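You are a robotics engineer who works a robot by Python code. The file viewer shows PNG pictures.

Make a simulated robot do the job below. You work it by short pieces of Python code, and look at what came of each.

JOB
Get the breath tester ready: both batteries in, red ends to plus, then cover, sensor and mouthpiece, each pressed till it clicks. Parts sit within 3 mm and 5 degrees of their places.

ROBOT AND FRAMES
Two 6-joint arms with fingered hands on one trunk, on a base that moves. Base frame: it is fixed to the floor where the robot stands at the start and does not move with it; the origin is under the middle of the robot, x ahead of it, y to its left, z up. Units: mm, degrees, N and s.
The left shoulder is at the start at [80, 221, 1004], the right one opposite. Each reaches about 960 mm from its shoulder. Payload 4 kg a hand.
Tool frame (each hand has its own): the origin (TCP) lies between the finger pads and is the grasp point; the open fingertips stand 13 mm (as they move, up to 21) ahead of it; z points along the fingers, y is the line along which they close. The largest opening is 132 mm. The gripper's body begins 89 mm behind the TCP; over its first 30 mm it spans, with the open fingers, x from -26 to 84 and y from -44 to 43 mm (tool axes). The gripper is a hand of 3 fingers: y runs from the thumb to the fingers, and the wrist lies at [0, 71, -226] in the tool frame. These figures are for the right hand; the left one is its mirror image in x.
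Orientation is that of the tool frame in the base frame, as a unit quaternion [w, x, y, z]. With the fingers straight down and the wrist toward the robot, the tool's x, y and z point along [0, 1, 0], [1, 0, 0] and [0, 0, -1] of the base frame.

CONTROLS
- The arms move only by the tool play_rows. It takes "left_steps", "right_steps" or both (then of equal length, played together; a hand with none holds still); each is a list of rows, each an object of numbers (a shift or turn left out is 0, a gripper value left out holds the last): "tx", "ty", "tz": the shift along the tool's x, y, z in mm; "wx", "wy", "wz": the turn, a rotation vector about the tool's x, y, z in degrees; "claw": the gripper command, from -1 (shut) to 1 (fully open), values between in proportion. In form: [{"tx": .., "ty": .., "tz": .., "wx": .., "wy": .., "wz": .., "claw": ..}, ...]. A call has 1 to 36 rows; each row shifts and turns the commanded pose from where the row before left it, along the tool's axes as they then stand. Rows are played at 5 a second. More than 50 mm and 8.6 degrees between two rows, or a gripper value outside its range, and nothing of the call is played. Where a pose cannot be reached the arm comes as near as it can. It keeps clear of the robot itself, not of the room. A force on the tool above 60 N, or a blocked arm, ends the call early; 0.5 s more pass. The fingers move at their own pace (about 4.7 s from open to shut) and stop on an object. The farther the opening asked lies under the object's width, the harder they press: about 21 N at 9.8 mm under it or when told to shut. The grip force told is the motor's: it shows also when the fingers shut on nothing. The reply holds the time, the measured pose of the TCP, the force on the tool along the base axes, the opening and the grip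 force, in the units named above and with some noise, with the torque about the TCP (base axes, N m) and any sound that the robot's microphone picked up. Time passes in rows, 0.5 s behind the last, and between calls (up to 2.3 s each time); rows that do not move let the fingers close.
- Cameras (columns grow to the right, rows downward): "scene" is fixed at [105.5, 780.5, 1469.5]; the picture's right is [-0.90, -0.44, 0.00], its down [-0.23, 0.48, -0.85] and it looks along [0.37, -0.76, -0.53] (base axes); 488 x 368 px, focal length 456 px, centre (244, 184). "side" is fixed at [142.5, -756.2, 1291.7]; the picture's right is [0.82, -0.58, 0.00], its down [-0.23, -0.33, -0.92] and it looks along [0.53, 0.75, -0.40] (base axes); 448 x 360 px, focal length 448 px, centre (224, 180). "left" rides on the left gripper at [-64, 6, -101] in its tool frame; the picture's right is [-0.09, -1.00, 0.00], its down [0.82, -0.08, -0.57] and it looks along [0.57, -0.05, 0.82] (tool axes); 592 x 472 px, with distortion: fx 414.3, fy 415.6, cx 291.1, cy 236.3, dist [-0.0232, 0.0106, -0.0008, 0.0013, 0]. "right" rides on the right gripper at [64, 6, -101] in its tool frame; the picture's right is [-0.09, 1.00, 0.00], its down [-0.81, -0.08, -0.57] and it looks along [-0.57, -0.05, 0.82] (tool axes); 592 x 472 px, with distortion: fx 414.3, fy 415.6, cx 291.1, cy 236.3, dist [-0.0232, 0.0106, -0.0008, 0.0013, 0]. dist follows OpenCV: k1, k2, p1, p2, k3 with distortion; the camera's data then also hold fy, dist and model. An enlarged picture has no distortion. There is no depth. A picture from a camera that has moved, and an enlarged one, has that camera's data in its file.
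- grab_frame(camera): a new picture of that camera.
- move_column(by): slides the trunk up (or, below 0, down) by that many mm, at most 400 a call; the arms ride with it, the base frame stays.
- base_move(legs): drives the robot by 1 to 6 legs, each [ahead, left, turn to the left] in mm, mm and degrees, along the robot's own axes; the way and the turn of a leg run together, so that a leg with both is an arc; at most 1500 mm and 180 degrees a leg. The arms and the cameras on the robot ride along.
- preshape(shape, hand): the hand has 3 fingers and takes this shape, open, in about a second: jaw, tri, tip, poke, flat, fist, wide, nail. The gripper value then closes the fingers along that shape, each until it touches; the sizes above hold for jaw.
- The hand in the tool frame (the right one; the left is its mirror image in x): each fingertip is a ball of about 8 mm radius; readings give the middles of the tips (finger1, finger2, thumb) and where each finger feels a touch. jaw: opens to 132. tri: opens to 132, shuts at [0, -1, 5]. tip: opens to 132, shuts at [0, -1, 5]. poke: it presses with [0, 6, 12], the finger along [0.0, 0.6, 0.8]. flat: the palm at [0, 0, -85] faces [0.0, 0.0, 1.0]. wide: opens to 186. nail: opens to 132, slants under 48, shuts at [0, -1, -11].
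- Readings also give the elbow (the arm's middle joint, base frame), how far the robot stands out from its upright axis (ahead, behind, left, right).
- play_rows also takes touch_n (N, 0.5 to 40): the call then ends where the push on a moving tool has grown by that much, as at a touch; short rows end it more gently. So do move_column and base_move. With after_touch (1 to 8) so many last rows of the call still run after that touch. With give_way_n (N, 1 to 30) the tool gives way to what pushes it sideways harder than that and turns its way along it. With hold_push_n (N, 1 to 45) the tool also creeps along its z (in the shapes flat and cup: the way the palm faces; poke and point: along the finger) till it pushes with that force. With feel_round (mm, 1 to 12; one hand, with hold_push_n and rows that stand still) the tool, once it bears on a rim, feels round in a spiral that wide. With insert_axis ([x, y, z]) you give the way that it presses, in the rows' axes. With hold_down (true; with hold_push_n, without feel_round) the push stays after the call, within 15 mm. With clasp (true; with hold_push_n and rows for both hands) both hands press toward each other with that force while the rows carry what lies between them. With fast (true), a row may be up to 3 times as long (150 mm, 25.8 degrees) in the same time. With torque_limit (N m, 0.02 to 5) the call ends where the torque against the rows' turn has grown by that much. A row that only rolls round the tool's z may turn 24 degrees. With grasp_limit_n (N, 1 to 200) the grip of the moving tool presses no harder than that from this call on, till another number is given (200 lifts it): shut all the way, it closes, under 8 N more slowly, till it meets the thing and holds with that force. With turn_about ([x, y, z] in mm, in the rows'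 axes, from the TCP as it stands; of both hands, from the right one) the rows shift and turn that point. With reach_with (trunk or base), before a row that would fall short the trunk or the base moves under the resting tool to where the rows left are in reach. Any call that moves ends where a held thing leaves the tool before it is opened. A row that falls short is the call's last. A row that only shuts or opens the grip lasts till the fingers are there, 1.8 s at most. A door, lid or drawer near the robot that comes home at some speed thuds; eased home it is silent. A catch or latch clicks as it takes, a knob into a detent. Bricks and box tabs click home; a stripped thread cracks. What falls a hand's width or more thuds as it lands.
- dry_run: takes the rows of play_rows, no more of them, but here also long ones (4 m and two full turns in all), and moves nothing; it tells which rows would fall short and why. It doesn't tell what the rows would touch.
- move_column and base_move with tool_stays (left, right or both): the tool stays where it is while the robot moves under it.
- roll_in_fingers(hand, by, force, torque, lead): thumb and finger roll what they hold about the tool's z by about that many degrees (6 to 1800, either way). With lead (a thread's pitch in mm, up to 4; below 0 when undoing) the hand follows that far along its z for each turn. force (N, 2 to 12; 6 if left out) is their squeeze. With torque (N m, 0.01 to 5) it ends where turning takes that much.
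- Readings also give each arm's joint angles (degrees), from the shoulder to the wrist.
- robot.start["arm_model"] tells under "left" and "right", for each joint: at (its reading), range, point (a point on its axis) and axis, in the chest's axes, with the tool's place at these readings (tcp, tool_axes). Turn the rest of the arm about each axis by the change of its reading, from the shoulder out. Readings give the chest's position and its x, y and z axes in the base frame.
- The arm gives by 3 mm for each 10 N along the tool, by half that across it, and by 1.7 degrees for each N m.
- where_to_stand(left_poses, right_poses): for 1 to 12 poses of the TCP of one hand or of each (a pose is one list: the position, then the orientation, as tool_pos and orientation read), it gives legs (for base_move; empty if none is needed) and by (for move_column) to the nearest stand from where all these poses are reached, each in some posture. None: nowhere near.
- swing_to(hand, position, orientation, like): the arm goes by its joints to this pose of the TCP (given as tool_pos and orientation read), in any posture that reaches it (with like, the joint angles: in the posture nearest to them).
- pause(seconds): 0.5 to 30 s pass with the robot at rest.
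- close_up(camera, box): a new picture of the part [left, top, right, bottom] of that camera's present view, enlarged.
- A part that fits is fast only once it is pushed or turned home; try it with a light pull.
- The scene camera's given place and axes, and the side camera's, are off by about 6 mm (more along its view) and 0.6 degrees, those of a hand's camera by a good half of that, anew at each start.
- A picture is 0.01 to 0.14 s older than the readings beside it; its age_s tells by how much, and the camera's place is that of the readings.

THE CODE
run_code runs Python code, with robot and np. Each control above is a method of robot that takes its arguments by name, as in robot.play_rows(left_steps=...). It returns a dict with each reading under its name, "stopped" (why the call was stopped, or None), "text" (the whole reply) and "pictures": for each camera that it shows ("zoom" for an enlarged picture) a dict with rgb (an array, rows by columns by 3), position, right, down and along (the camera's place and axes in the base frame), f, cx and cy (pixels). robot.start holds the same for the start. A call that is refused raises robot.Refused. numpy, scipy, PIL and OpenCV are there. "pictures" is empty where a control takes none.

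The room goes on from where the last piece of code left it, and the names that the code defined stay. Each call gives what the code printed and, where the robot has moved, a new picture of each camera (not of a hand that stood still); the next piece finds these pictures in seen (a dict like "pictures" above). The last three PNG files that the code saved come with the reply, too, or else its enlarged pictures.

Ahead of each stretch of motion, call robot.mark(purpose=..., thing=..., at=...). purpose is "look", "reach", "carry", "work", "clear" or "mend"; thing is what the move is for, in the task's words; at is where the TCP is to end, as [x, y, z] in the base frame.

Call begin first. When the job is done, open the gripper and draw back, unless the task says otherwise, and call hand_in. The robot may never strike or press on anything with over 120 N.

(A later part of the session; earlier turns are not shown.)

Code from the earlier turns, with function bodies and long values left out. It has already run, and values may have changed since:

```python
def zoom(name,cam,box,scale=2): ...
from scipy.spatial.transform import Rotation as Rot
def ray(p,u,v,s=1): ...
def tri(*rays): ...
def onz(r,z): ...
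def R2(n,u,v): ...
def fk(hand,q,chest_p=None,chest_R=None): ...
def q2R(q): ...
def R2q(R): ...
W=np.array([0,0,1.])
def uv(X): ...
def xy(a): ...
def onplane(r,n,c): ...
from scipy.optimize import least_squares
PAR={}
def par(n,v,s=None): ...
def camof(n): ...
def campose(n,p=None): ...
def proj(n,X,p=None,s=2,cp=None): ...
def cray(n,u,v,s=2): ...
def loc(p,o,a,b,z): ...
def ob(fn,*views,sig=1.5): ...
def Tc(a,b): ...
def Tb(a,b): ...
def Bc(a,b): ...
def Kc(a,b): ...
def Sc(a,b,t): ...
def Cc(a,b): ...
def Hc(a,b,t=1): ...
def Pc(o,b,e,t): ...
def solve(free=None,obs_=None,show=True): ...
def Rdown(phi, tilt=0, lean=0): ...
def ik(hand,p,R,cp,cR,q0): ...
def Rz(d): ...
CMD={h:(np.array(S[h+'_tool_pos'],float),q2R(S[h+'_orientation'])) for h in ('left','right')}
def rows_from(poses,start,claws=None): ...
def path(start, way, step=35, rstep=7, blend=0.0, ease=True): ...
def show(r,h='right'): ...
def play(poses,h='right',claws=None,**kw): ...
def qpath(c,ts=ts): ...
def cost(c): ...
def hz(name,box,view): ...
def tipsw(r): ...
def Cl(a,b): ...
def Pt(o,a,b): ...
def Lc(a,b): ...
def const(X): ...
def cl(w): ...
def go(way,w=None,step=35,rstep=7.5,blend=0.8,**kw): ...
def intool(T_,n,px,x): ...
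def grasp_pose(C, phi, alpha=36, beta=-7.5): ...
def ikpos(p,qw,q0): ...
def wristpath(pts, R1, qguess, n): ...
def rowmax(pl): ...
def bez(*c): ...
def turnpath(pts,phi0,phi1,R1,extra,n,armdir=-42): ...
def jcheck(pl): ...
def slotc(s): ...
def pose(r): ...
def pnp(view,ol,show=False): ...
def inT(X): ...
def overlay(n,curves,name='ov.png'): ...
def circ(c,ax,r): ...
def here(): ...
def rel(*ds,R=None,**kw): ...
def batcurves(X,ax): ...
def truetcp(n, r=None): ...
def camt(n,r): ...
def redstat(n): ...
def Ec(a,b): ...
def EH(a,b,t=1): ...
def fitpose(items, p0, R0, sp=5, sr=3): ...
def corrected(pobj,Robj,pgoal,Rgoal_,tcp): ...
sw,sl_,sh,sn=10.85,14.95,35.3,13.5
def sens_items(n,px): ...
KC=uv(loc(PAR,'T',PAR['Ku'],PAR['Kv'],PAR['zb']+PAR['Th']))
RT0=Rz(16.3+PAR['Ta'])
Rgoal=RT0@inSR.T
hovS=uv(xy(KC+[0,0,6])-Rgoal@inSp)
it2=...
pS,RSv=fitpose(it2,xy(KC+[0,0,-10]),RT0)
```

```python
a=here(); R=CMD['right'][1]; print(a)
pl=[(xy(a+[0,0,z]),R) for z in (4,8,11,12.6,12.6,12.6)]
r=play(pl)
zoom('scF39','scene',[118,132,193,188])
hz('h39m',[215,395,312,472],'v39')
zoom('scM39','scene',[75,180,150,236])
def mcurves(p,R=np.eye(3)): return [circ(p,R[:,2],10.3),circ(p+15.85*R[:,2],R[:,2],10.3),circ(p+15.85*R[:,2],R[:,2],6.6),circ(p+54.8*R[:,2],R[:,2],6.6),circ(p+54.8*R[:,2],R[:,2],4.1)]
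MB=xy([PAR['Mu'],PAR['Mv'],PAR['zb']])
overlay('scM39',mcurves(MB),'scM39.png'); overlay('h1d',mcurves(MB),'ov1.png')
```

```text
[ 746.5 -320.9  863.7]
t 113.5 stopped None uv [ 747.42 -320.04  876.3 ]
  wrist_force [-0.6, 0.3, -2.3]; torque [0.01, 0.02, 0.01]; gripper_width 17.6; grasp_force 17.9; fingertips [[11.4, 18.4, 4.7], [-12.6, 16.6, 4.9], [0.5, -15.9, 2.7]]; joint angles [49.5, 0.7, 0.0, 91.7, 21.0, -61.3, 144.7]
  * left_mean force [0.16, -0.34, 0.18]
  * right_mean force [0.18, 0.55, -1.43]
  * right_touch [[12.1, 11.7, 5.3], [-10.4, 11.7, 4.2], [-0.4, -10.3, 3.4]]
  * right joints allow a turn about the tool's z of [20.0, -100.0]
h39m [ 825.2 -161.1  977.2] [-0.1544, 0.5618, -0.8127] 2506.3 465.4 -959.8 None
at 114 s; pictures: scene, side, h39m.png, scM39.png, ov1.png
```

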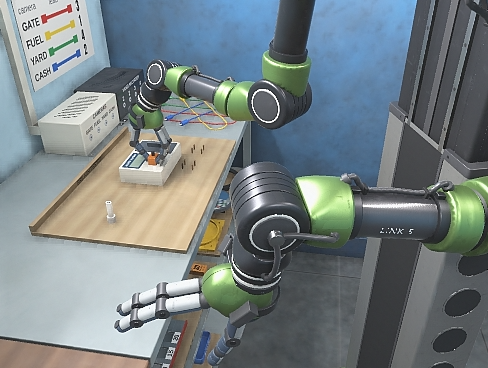

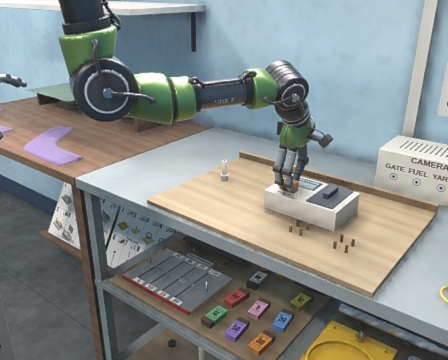

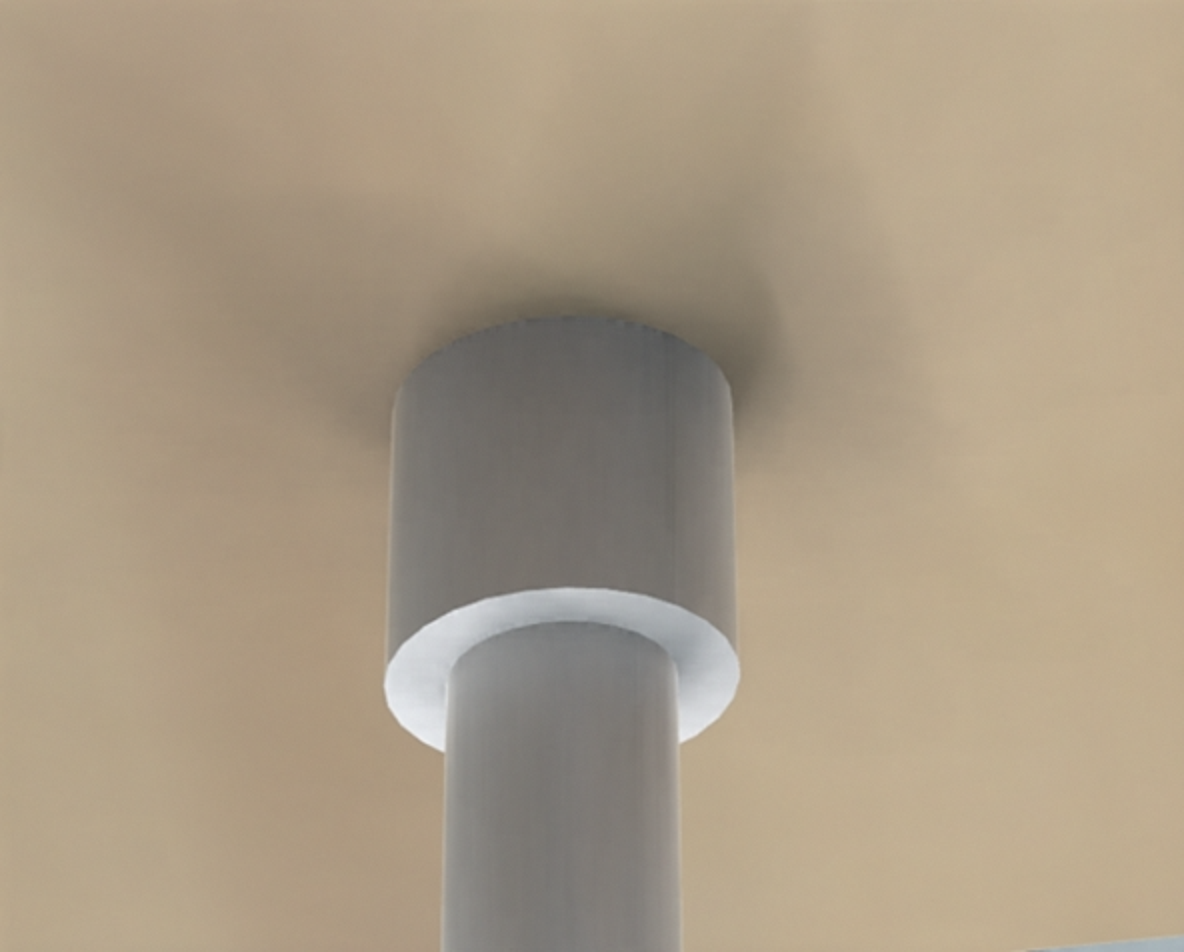

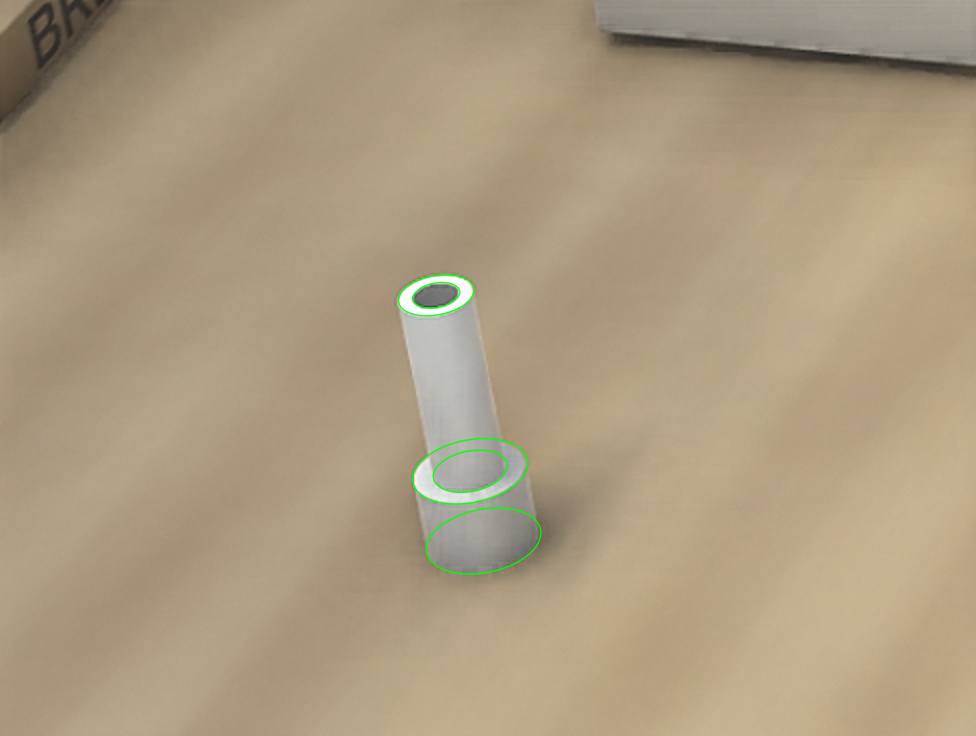

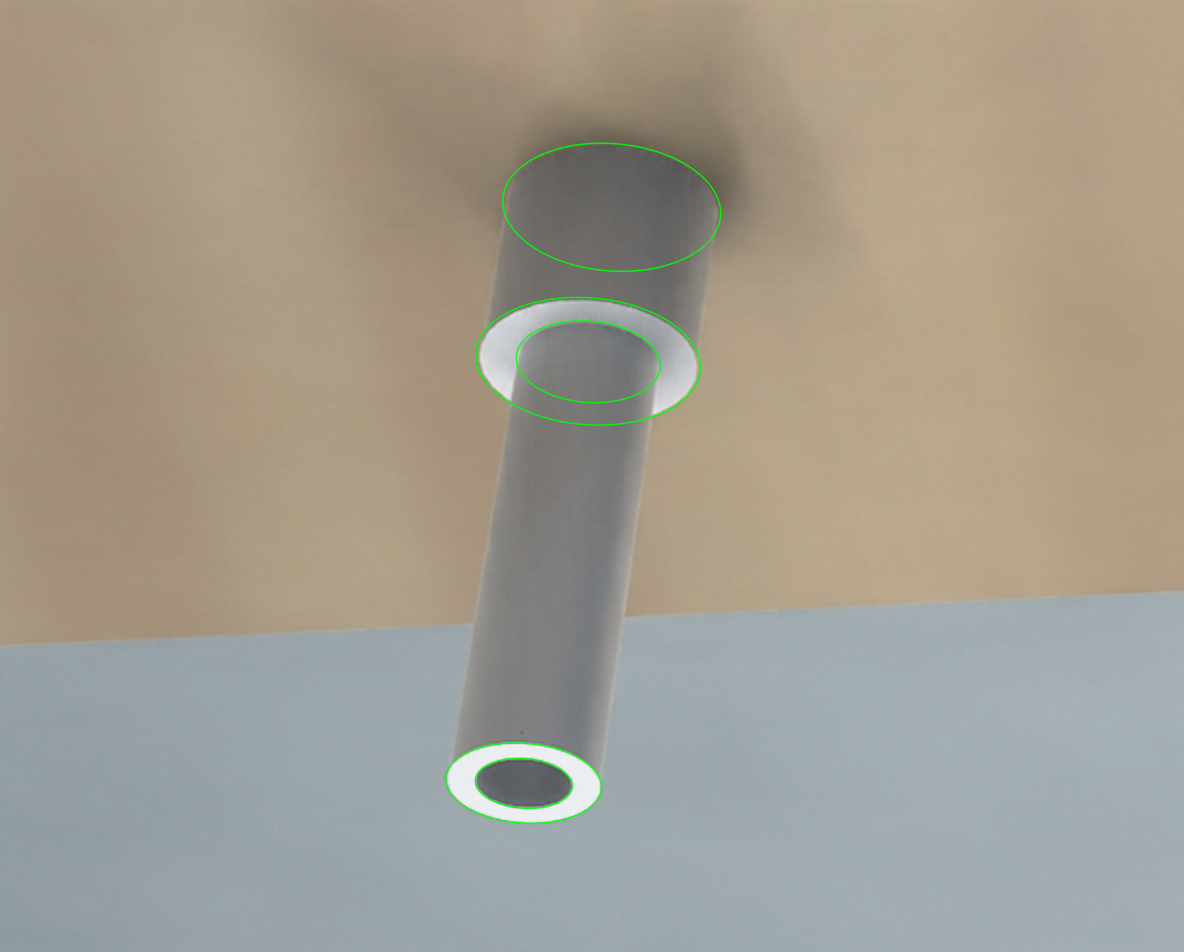

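```python
robot.mark(purpose='clear',thing='sensor',at=list(map(float,xy(here()+[0,0,35]))))
r=play([CMD['right']],claws=[cl(31)])
RM=Rdown(203); gM=uv(MB-RM@np.array([0,2.2,15.0]))
robot.mark(purpose='reach',thing='mouthpiece',at=list(map(float,xy(gM))))
a=here(); R=CMD['right'][1]
pl=path(CMD['right'],[(xy(a+[0,3,42]),R),(xy(gM+[-2,-12,88]),RM),(xy(gM+[0,0,64]),RM)],step=26,blend=0.8)
Q=jcheck(pl); print([uv(p).round(0).tolist() for p,_ in pl])
assert Q[:,6].max()<168
r=play(pl); G40=dict(r)
hz('h40a',[180,40,400,215],'v40')
zoom('scF40','scene',[118,132,193,188])
zoom('siF40','side',[255,155,330,215])
def mcurves(p,R=np.eye(3)): return [circ(p,R[:,2],10.0),circ(p+15.85*R[:,2],R[:,2],10.0),circ(p+54.8*R[:,2],R[:,2],6.5)]
overlay('h40a',mcurves(MB),'h40a.png')
print(proj('h40a',[MB,MB+15.85*W,MB+54.8*W]))
```

```text
t 114.7 stopped None uv [ 747.02 -320.34  877.7 ]
  wrist_force [-0.7, 0.1, 0.2]; torque [-0.02, -0.02, 0.02]; gripper_width 30.7; grasp_force 0.1; fingertips [[12.6, 25.4, 5.9], [-12.2, 22.8, 5.8], [0.2, -23.8, 4.1]]; joint angles [49.5, 0.7, 0.0, 91.8, 21.0, -61.3, 144.7]
  * left_mean force [-0.01, -0.17, -0.1]
  * right_mean force [-0.35, 0.47, -0.82]
  * right joints allow a turn about the tool's z of [20.0, -100.0]
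joints min [ 20.  -3.   0.  94.  18. -67. 146.] max [ 49.   1.   0. 102.  21. -58. 152.] err 0.0 rows 12 [25.3  2.8]
[[747.0, -320.0, 889.0], [747.0, -315.0, 911.0], [750.0, -298.0, 918.0], [754.0, -274.0, 918.0], [759.0, -249.0, 917.0], [763.0, -225.0, 917.0], [767.0, -200.0, 917.0], [772.0, -175.0, 916.0], [776.0, -151.0, 916.0], [780.0, -128.0, 915.0], [783.0, -110.0, 903.0], [784.0, -105.0, 892.0]]
t 117.6 stopped None uv [ 784.9  -105.64  893.6 ]
  wrist_force [0.4, -0.7, -0.1]; torque [-0.02, 0.01, 0.02]; gripper_width 30.6; grasp_force 0.2; fingertips [[12.6, 25.4, 5.9], [-11.9, 23.7, 5.4], [-0.4, -24.6, 3.9]]; joint angles [20.0, -2.5, 0.0, 97.5, 17.7, -59.0, 151.7]
  * right joints allow a turn about the tool's z of [10.0, -100.0]
h40a [819.5  65.4 994.5] [-0.3244, 0.4748, -0.8181] 1108.8 299.6 529.8 None
[[591.56 462.94]
 [592.32 535.18]
 [594.82 769.95]]
at 118 s; pictures: scene, right, side, scF40.png, siF40.png, h40a.png
```

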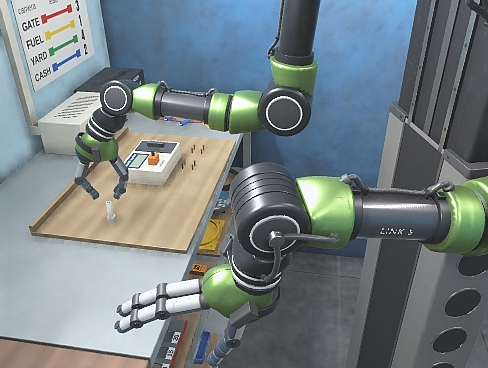

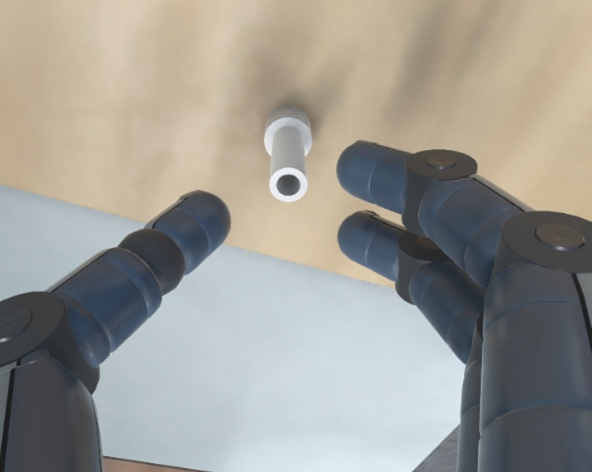

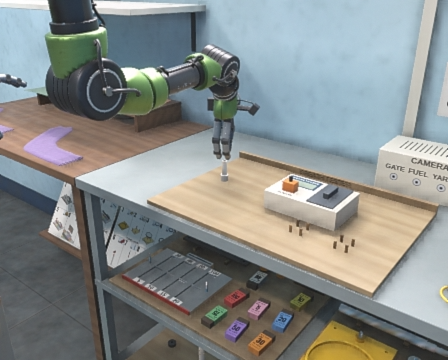

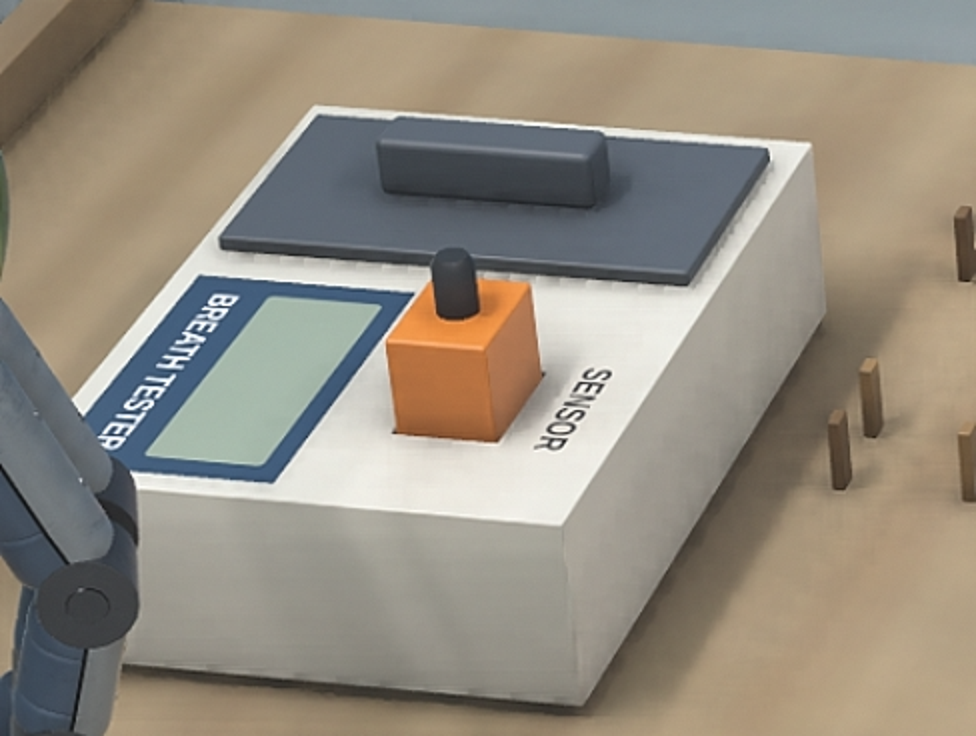

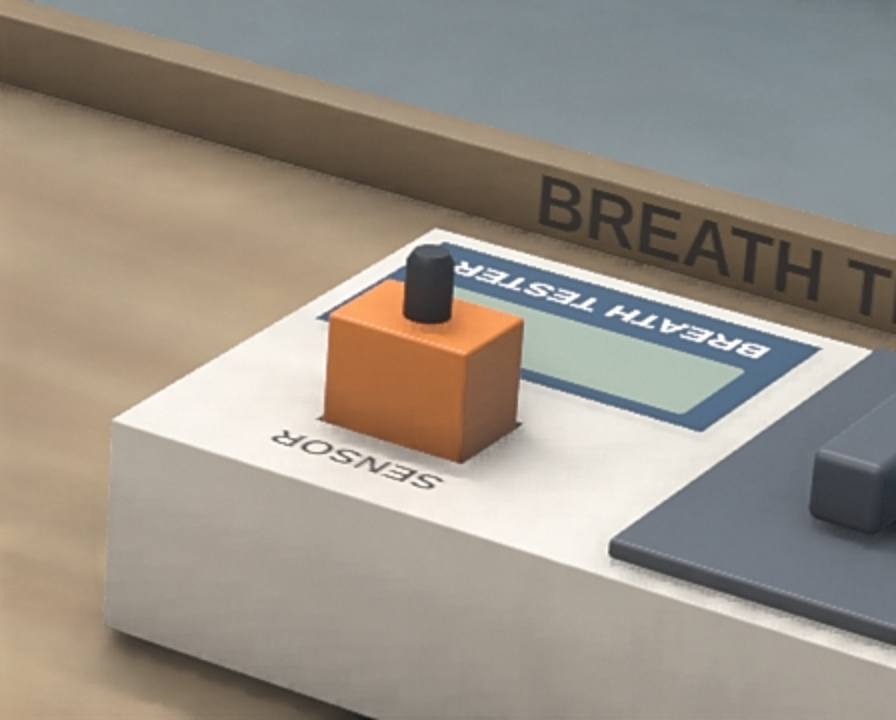

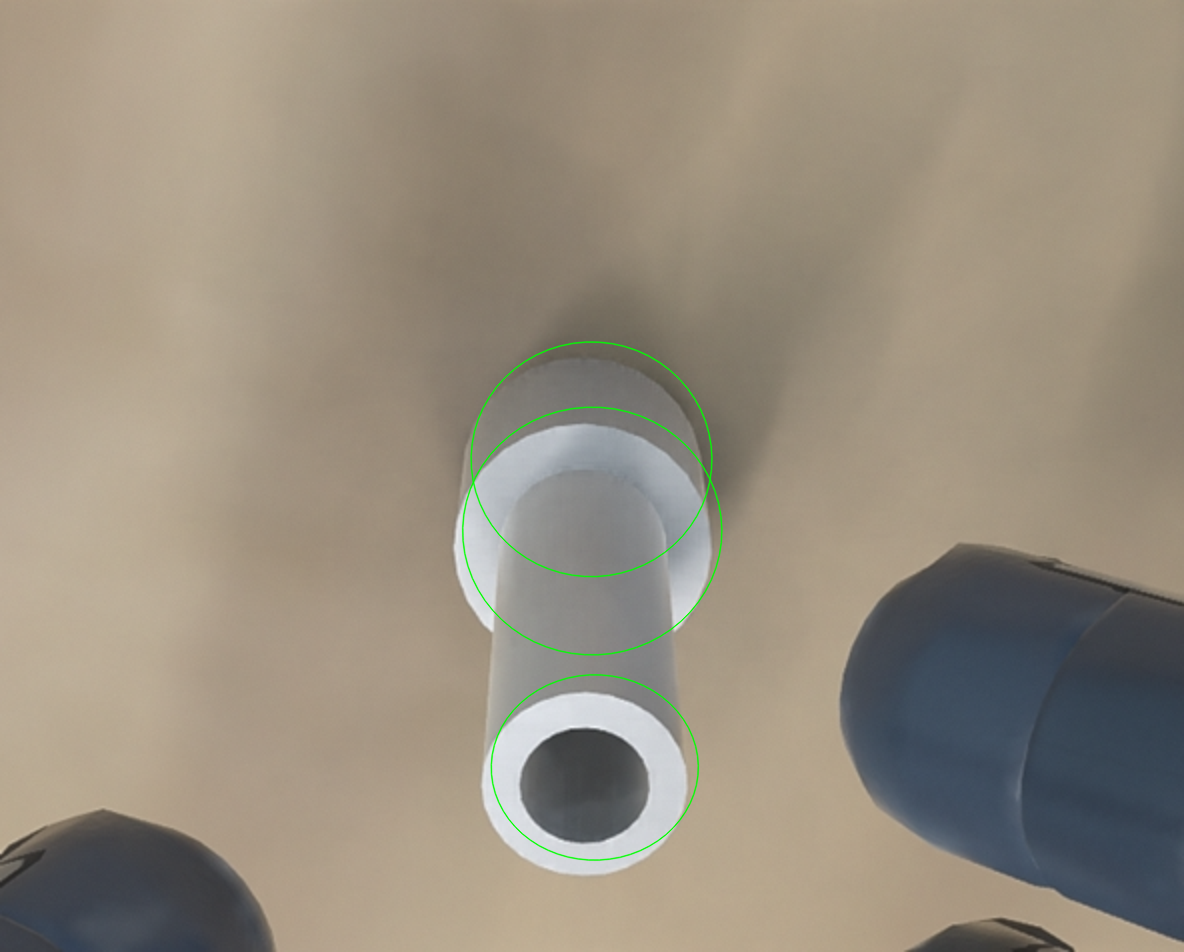

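```python
it2=[('scF40',[sw,sl_,sh],385,340,1.5),('scF40',[-sw,sl_,sh],486,348,1.5),('scF40',[-sw,-sl_,sh],531,282,1.5),('scF40',[0,0,sh+sn],452,254,2),
     ('siF40',[sw,-sl_,sh],524,318,1.5),('siF40',[-sw,-sl_,sh],466,356,1.5),('siF40',[-sw,sl_,sh],327,314,1.5),('siF40',[sw,sl_,sh],386,278,1.5),('siF40',[0,0,sh+sn],431,252,2)]
pS,RSv=fitpose(it2,xy(KC+[0,0,-14]),RT0); print('sensor',uv(pS)-KC,uv(np.degrees(Rot.from_matrix(RSv@RT0.T).as_rotvec())))
NIP=pS+RSv@[0,0,sh+sn]; STOP=pS+RSv@[0,0,sh]; print(uv(NIP),uv(STOP))
pnp('v40',[(const(MB+54.8*W),'h40a',584,785),(const(MB+15.85*W),'h40a',583,550)])
pt,Rt=truetcp('h40a'); d=gM-uv(pt); print(d,uv(pt)-here())
assert np.abs(d[:2]).max()<3
r=rel([d[0]*.8,d[1]*.8,d[2]+9],step=14)
r=rel([0,0,-8.3],step=2.5,touch_n=2.5)
hz('h41a',[170,130,420,330],'v41')
zoom('scF41','scene',[75,180,150,236])
print(proj('h41a',[MB,MB+15.85*W,MB+54.8*W]))
overlay('h41a',mcurves(MB),'h41a.png')
```

```text
res [ 0.1  0.6 -0.1  0.4  0.8  0.6  0.2 -0.1  0.4  0.1  0.6 -0.2 -0.  -0.2 -0.1 -0.4 -0.  -1. ] sd [0.41 0.36 0.13 0.48 0.6  0.5 ]
sensor [ -0.2    0.53 -13.48] [0.56 0.03 0.58]
[ 745.19 -320.69  894.58] [ 745.19 -320.56  881.08]
rms 0.20636535416071997
v40_t0=0.56±0.41; v40_t1=-0.60±0.41; v40_t2=-0.52±1.05; v40_r0=0.12±0.17; v40_r1=0.05±0.16; v40_r2=0.01±0.18
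[ -0.24   2.4  -64.99] [ 0.24 -2.4   0.99]
t 119.3 stopped None uv [ 785.59 -102.93  837.8 ]
  wrist_force [0.3, 1.0, 1.0]; torque [0.01, 0.0, 0.0]; gripper_width 30.6; grasp_force 0.0; fingertips [[12.6, 25.4, 5.9], [-11.9, 23.7, 5.4], [-0.4, -24.6, 3.9]]; joint angles [19.5, -1.5, 0.0, 87.0, 19.7, -49.8, 148.5]
  * right joints allow a turn about the tool's z of [10.0, -130.0]
t 120.7 stopped None uv [ 784.89 -102.83  829.6 ]
  wrist_force [0.4, 0.0, -0.2]; torque [0.0, 0.0, 0.0]; gripper_width 30.6; grasp_force 0.0; fingertips [[12.6, 25.4, 5.9], [-11.9, 23.7, 5.4], [-0.4, -24.6, 3.9]]; joint angles [19.3, -1.3, 0.0, 85.3, 20.0, -48.3, 148.0]
  * right joints allow a turn about the tool's z of [10.0, -140.0]
h41a [818.9  70.1 930. ] [-0.3255, 0.4741, -0.8181] 977.8 287.1 252.7 None
[[600.9  260.99]
 [605.8  386.65]
 [624.27 860.69]]
at 121 s; pictures: scene, right, side, scF41.png, h41a.png
```

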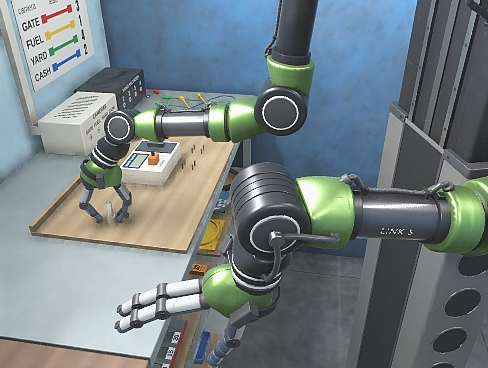

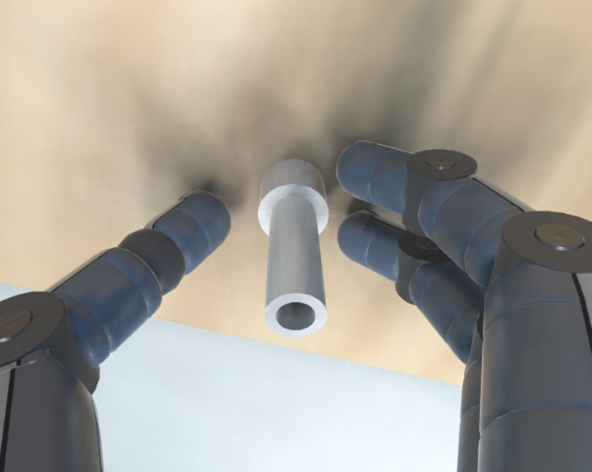

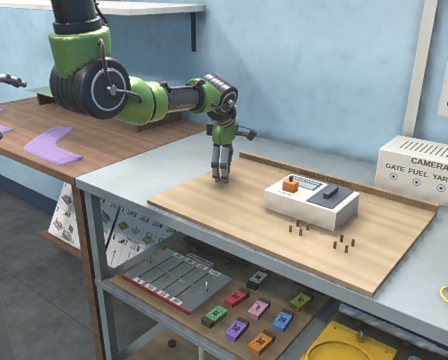

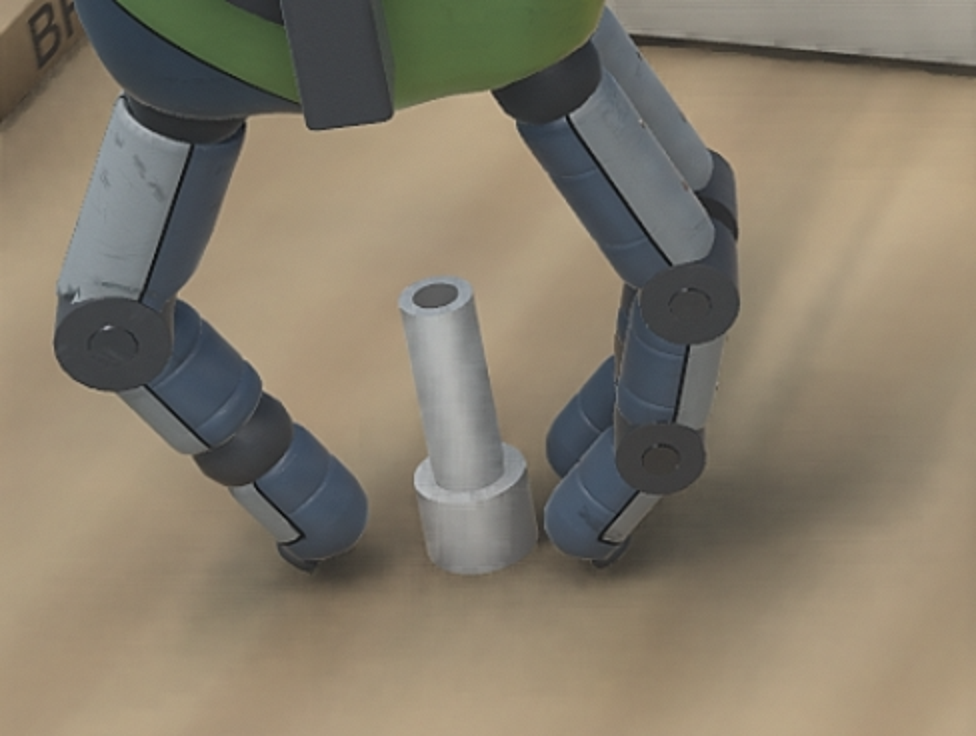

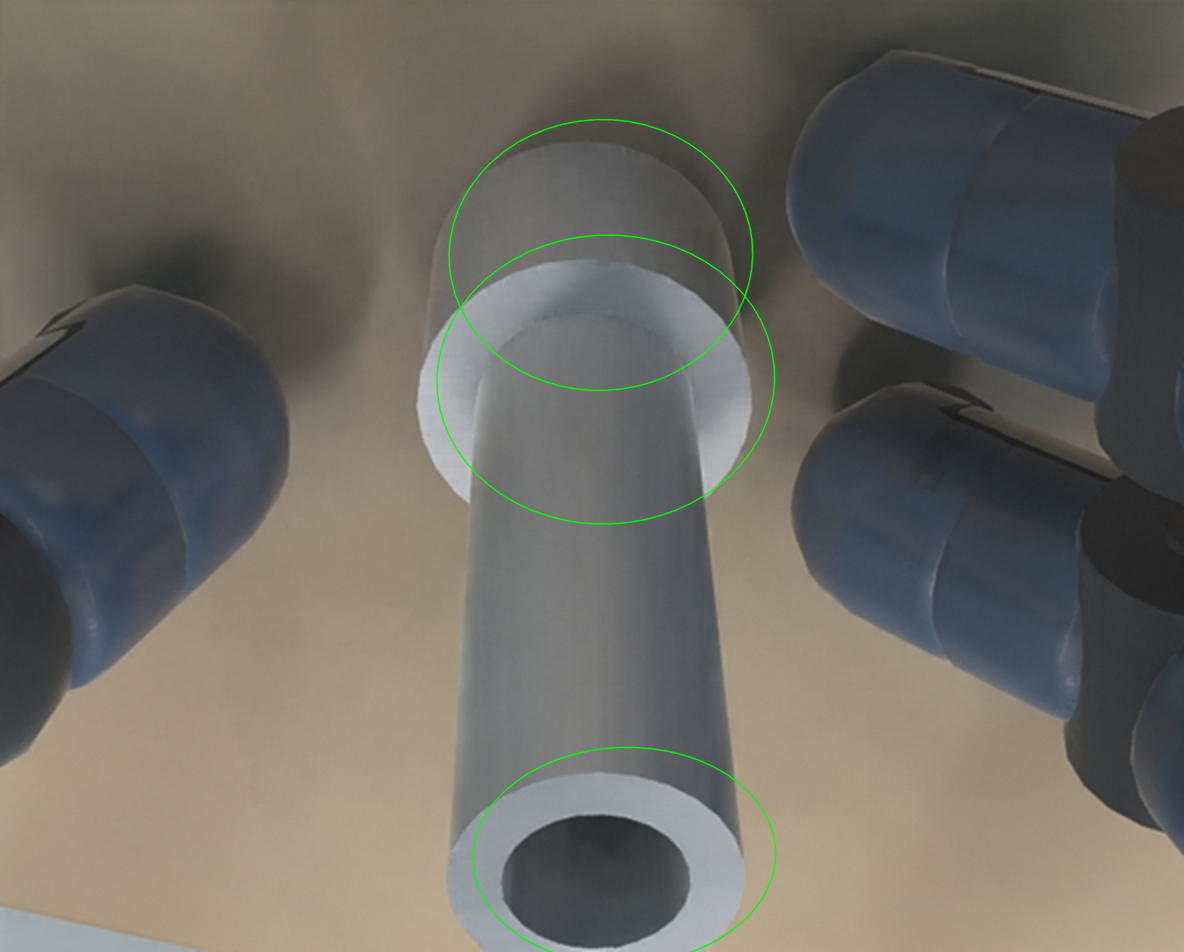

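```python
pnp('v41',[(const(MB+54.8*W),'h41a',596,884),(const(MB+15.85*W),'h41a',584,410)])
pt,Rt=truetcp('h41a'); dM=Rt.T@(MB-pt); print(dM)
assert abs(dM[0])<2.2 and abs(dM[1]-2.2)<2.2
dz=float(np.clip(15.2-dM[2],-1.8,0))
a=here(); R=CMD['right'][1]
r=play([(xy(a+[0,0,dz]),R)]*4,claws=[None,cl(20),-1,-1],grasp_limit_n=12)
hz('h42a',[170,140,430,347],'v42')
zoom('scF42','scene',[75,180,150,236])
```

```text
rms 0.2151609597113446
v41_t0=1.08±0.28; v41_t1=-1.05±0.38; v41_t2=-1.17±0.57; v41_r0=0.12±0.20; v41_r1=0.09±0.16; v41_r2=0.03±0.18
[ 1.19  3.03 15.89]
t 122.9 stopped None uv [ 784.33 -101.52  827.7 ]
  wrist_force [0.0, 0.0, 0.3]; torque [-0.01, -0.01, -0.03]; gripper_width 12.0; grasp_force 8.3; fingertips [[11.3, 14.1, 5.2], [-12.2, 11.6, 4.8], [-0.4, -13.9, 2.2]]; joint angles [19.5, -1.3, 0.0, 85.2, 20.2, -48.2, 147.7]
  * left_mean force [0.26, -0.02, 0.11]
  * right_mean force [0.01, 0.0, 0.49]
  * right_touch [[8.0, 10.6, 5.1], [-6.5, 7.2, 4.8], [-0.1, -6.7, 2.2]]
  * right joints allow a turn about the tool's z of [10.0, -140.0]
h42a [819.   68.  928.6] [-0.3251, 0.4764, -0.8169] 939.6 276.0 221.4 None
at 123 s; pictures: scene, right, side, h42a.png, scF42.png
```

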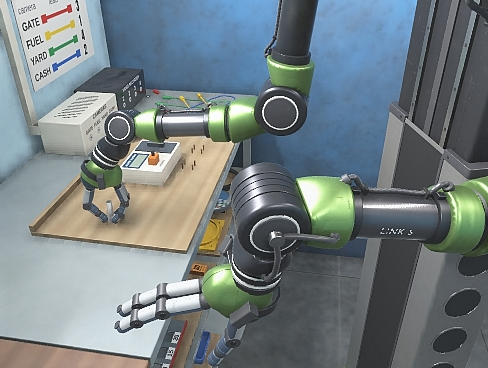

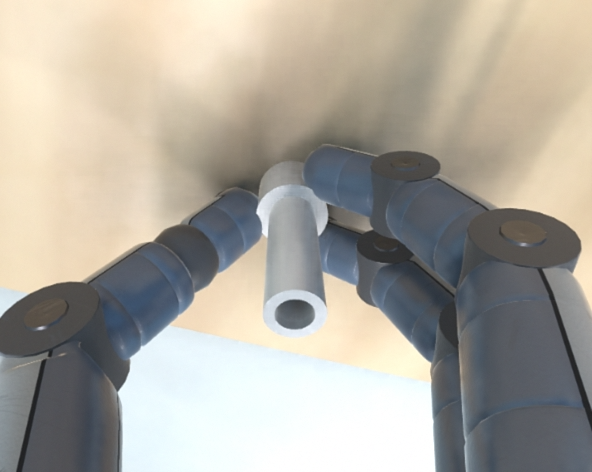

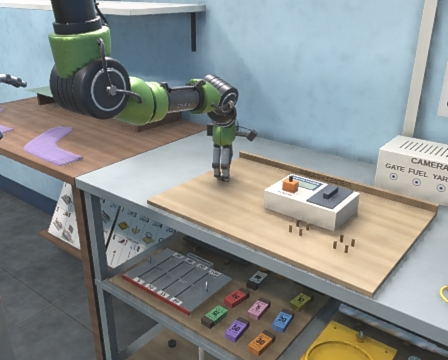

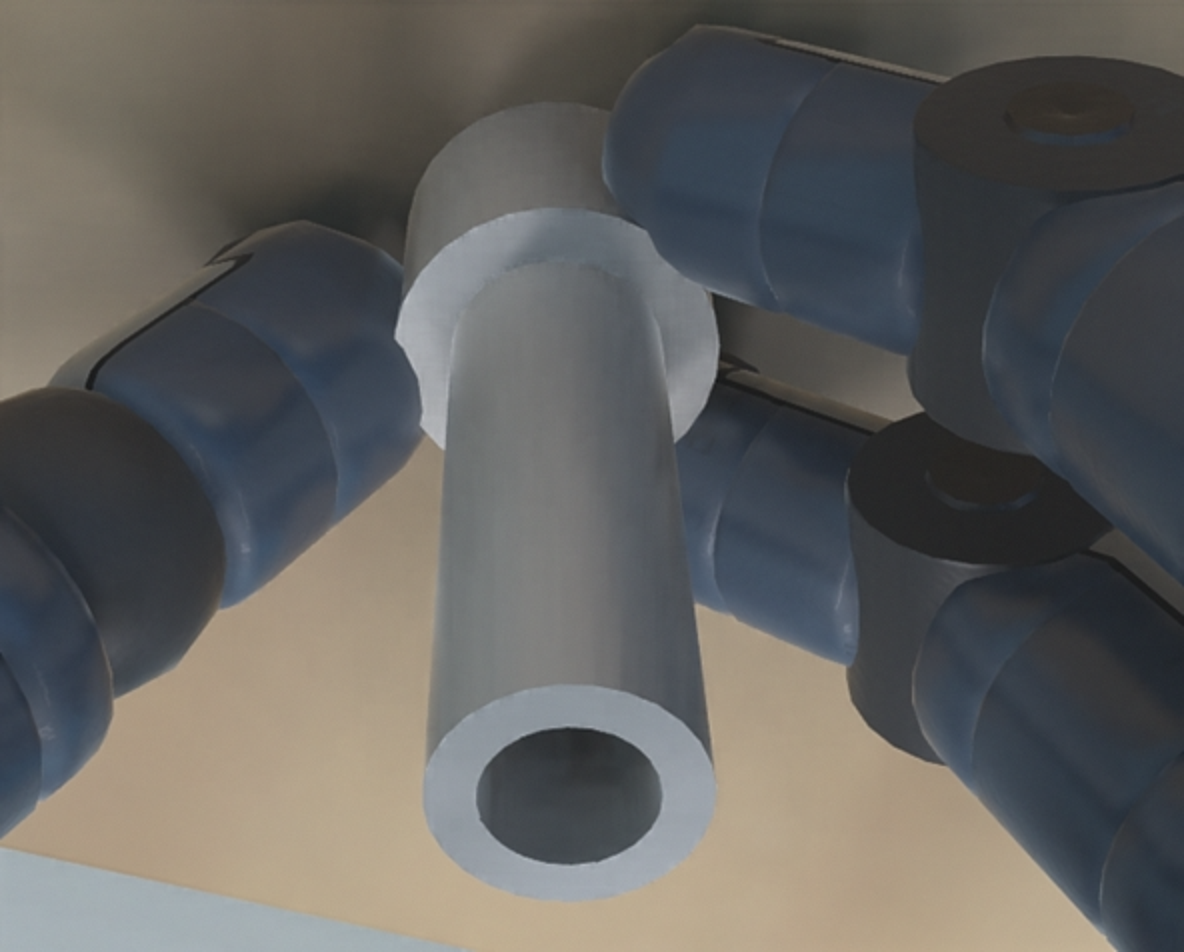

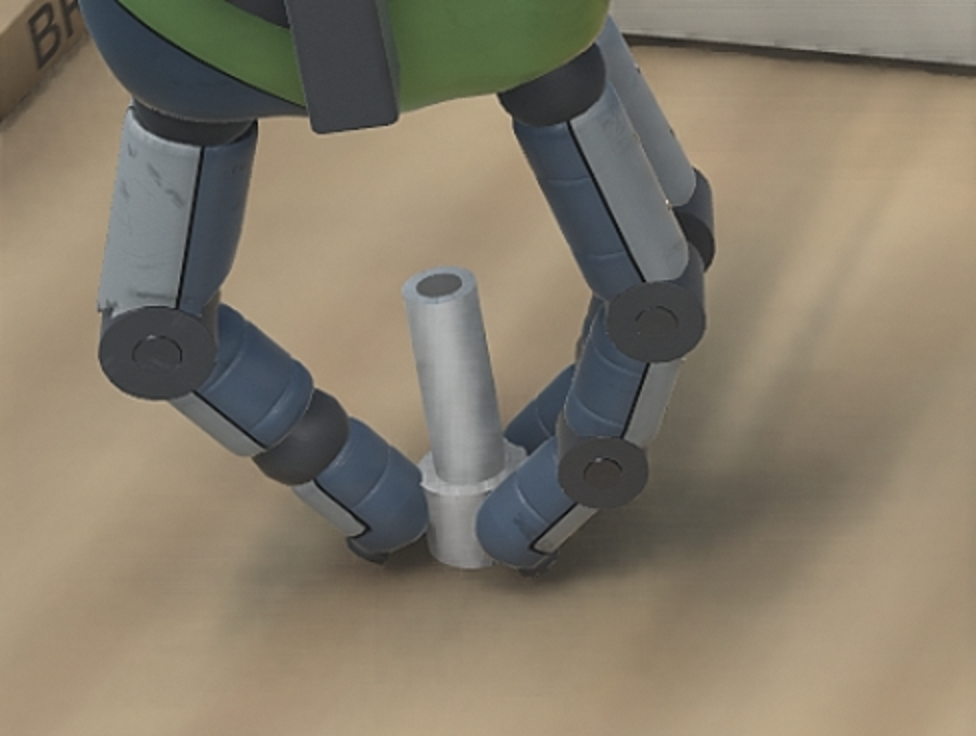

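```python
robot.mark(purpose='carry',thing='mouthpiece',at=list(map(float,STOP+[0,0,15])))
r=rel([0,0,22],step=7); G43=dict(r)
hz('h43a',[170,140,430,347],'v43')
zoom('scF43','scene',[75,172,150,228])
zoom('siF43','side',[190,130,265,190])
```

```text
t 124.4 stopped None uv [ 786.33 -102.52  849.7 ]
  wrist_force [0.3, -0.2, 0.1]; torque [-0.02, 0.0, 0.02]; gripper_width 11.5; grasp_force 8.4; fingertips [[11.3, 14.1, 5.2], [-12.2, 11.6, 4.8], [-0.4, -13.9, 2.2]]; joint angles [19.4, -1.9, 0.0, 89.6, 19.0, -51.8, 149.5]
  * right_touch [[7.9, 9.9, 4.0], [-6.1, 6.8, 5.6], [0.0, -6.9, 3.8]]
  * right joints allow a turn about the tool's z of [10.0, -120.0]
h43a [817.9  68.6 952.1] [-0.3266, 0.4754, -0.8169] 939.6 276.0 221.4 None
at 124 s; pictures: scene, right, side, h43a.png, scF43.png, siF43.png
```

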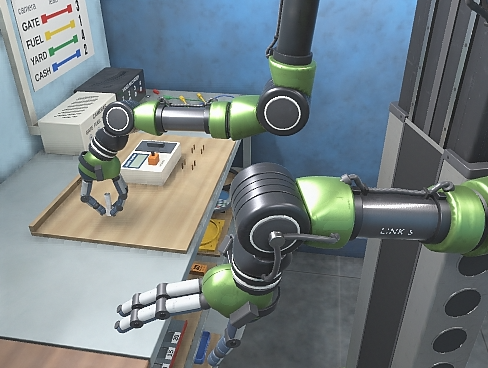

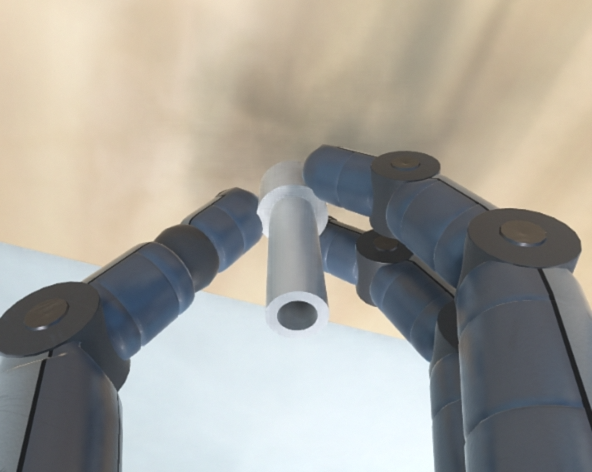

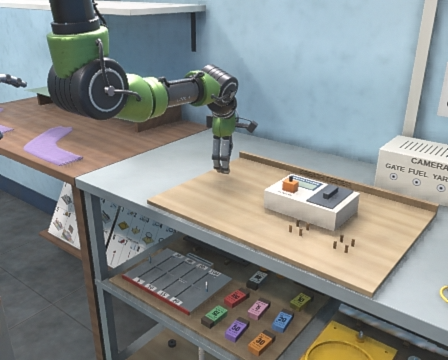

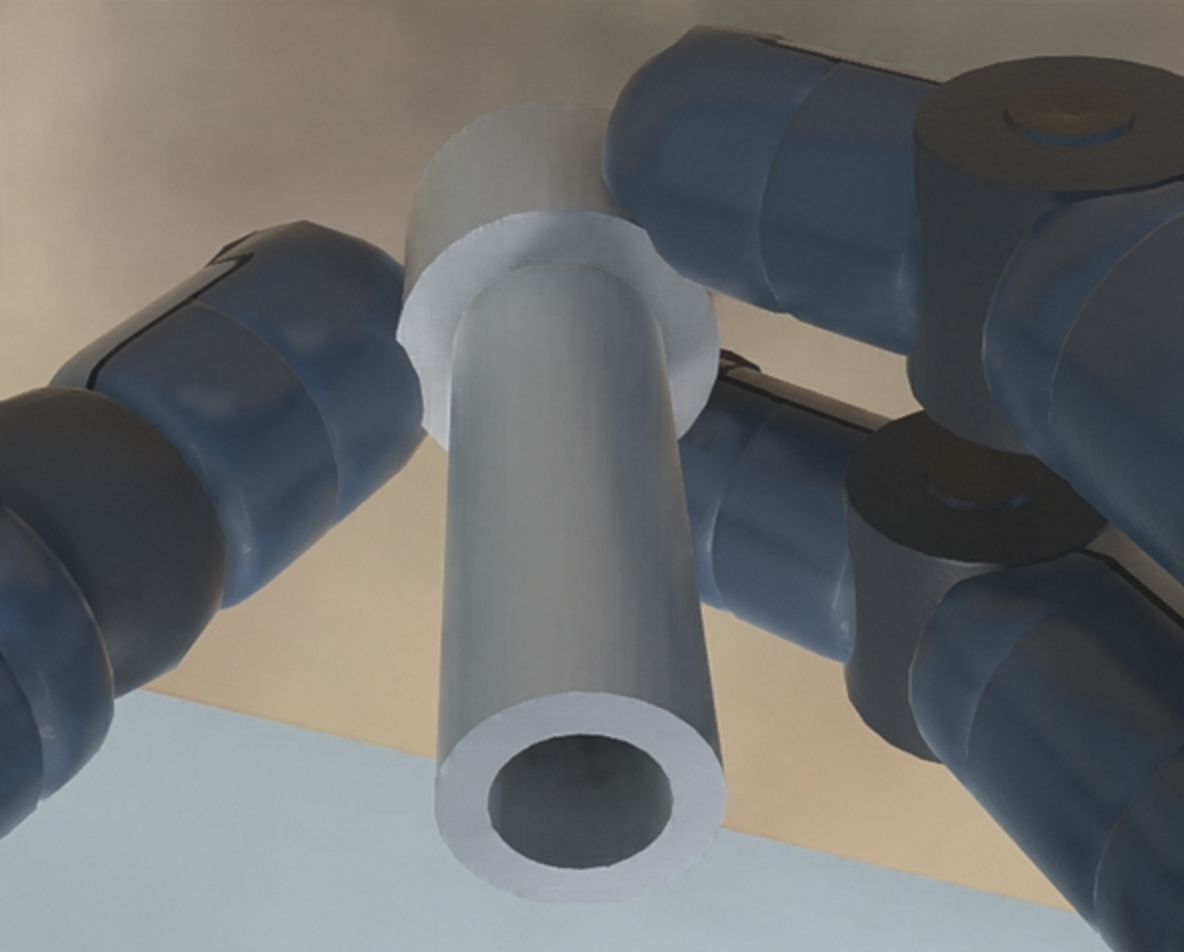

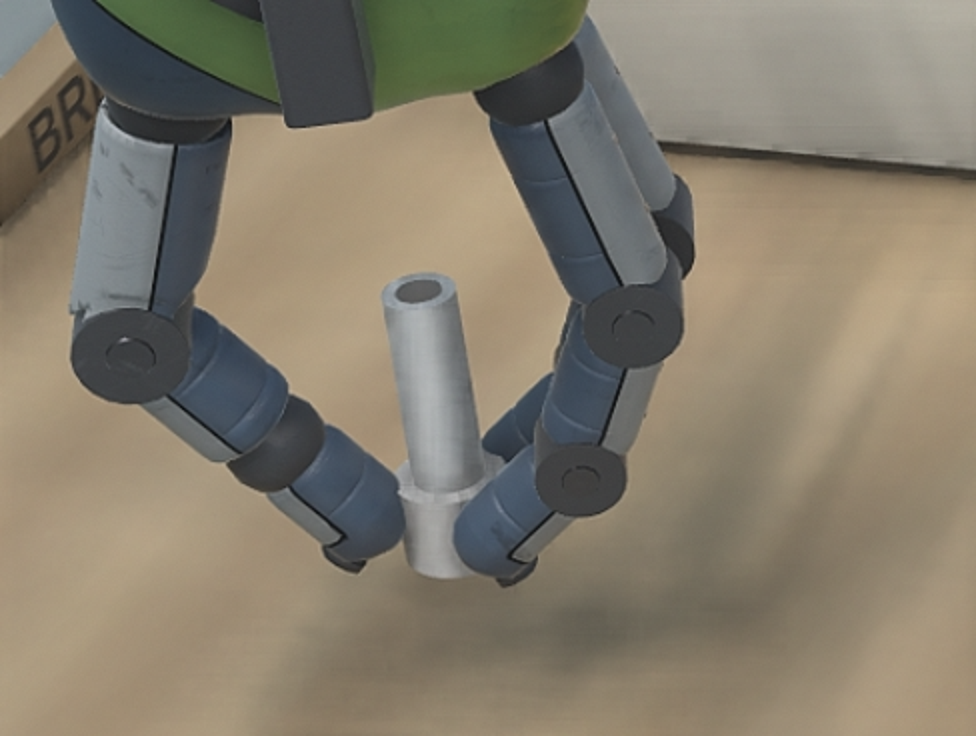

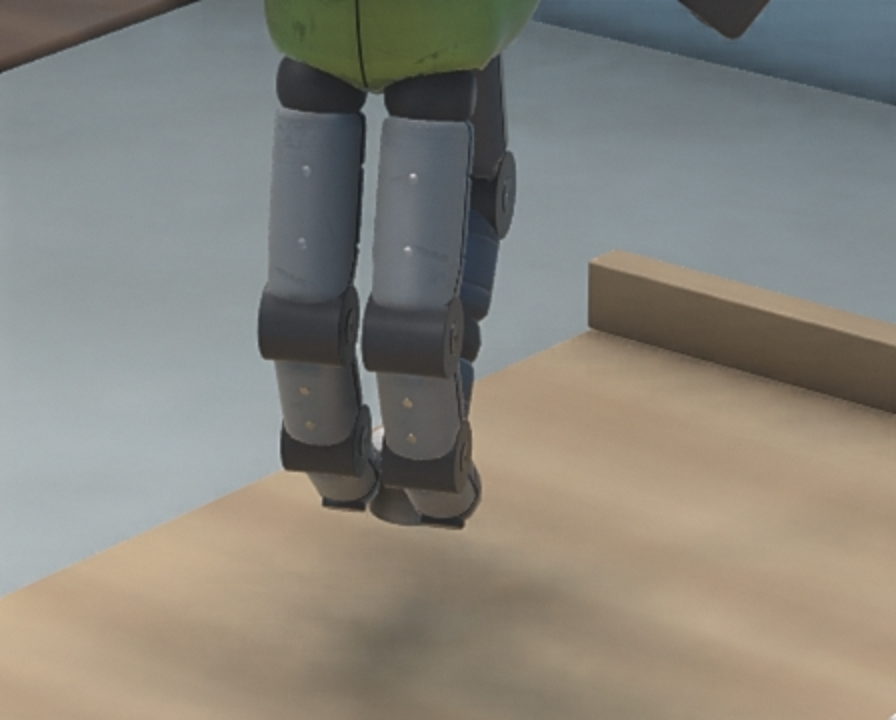

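```python
def fitm(items,p0):
    cps={n:campose(n) for n in {i[0] for i in items}}
    def f(x):
        ax=np.array([x[3],x[4],1.]);ax/=np.linalg.norm(ax); out=[]
        for n,h,rad,kind,val,s in items:
            q=proj(n,circ(p0+x[:3]+h*ax,ax,rad),cp=cps[n])
            m={'l':q[:,0].min(),'r':q[:,0].max(),'t':q[:,1].min(),'b':q[:,1].max()}[kind]; out.append((m-val)/s)
        return np.r_[out,x[:3]/8,x[3:]/.1]
    s=least_squares(f,np.zeros(5),x_scale=[1,1,1,.02,.02]); print('res',s.fun[:-5].round(1),'sd',np.sqrt(np.diag(np.linalg.inv(s.jac.T@s.jac))).round(3).tolist())
    ax=np.array([s.x[3],s.x[4],1.]); return p0+s.x[:3],ax/np.linalg.norm(ax)
def hitems(n,top,bore,col,bot):
    return [(n,54.8,6.47,k,v,2) for k,v in zip('lrtb',top) if v]+[(n,15.85,9.95,k,v,2) for k,v in zip('lrt',col) if v]+[(n,0,9.95,'t',bot,2)]
# check of the method on the standing mouthpiece
pM,aM=fitm(hitems('h41a',(447,745,772,None),None,(417,751,259),141),MB); print('standing',uv(pM-MB),np.degrees(uv(aM)[:2]))
pM,aM=fitm(hitems('h43a',(434,726,691,905),None,(None,719,211),100),MB+22*W); print('held',uv(pM-MB),np.degrees(uv(aM)[:2]))
pt,Rt=truetcp('h43a'); print(Rt.T@(pM-pt),np.degrees(Rt.T@aM))
```

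```text
res [-0.   0.   0.1  0.2 -0.2 -0.3  0.2] sd [0.161, 0.191, 0.476, 0.004, 0.004]
standing [ 0.11 -0.25  0.1 ] [-0.05  0.06]
res [ 0.1 -0.1  0.3 -0.1  0.  -1.   0.8] sd [0.21, 0.167, 0.375, 0.004, 0.005]
held [-0.31  1.27 23.16] [-0.34 -1.89]
[ 1.12  2.76 14.67] [  1.55   1.21 -57.26]
at 124 s; pictures: none, as the robot has not moved
```

```python
inMp=Rt.T@(pM-pt); inMa=Rt.T@aM
R=CMD['right'][1]; aw=R@inMa
Rgoal=Rot.from_rotvec(np.cross(aw,W)).as_matrix()@R
Rgoal=Rz(-8)@Rgoal
hovM=uv(NIP+6*W-Rgoal@inMp); print(hovM)
a=here()
pl=path(CMD['right'],[(xy([a[0]-6,a[1]-35,926]),Rgoal),(xy(hovM+[1,8,13]),Rgoal),(xy(hovM),Rgoal)],step=23,blend=1.0)
Q=jcheck(pl); print([uv(p).round(0).tolist() for p,_ in pl])
assert Q[:,6].max()<168
r=play(pl); G44=dict(r)
hz('h44a',[150,110,450,349],'v44')
zoom('scF44','scene',[122,128,187,177])
zoom('siF44','side',[258,150,323,202])
def SK(a,b): return const(pS+RSv@np.array([a*sw,b*sl_,sh]))
print(proj('h44a',[SK(a,b)(0) for a,b in ((1,-1),(-1,-1))]+[NIP,Kc(1,-1)(PAR),Kc(-1,-1)(PAR),Tc(-1,1)(PAR)]))
```

```text
[ 747.76 -318.43  915.14]
joints min [ 20.  -4.   0.  91.  12. -72. 130.] max [ 50.   1.   0. 104.  28. -53. 159.] err 0.0 rows 13 [23.   2.2]
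[[783.0, -107.0, 859.0], [782.0, -117.0, 880.0], [780.0, -126.0, 901.0], [778.0, -138.0, 918.0], [775.0, -156.0, 926.0], [771.0, -178.0, 927.0], [767.0, -201.0, 927.0], [763.0, -224.0, 927.0], [760.0, -246.0, 927.0], [756.0, -269.0, 928.0], [752.0, -292.0, 928.0], [749.0, -312.0, 924.0], [748.0, -318.0, 915.0]]
t 127.4 stopped None uv [ 746.53 -319.15  915.  ]
  wrist_force [0.5, 0.8, -1.6]; torque [0.01, -0.01, -0.05]; gripper_width 10.6; grasp_force 7.7; fingertips [[11.3, 14.1, 5.2], [-12.2, 11.6, 4.8], [-0.5, -13.7, 3.3]]; joint angles [50.9, 0.4, 0.0, 98.2, 28.0, -71.3, 130.0]
  * right_touch [[8.2, 8.3, 6.1], [-6.1, 7.0, 5.0], [0.2, -7.1, 4.8]]
  * right joints allow a turn about the tool's z of [30.0, -70.0]
h44a [ 836.1 -152.3 1018.2] [-0.2587, 0.4895, -0.8328] 813.6 278.8 251.2 None
[[444.19  61.05]
 [695.93 100.67]
 [545.69 308.8 ]
 [444.3  -25.21]
 [684.34  16.48]
 [769.24 559.63]]
at 127 s; pictures: scene, right, side, h44a.png, scF44.png, siF44.png
```

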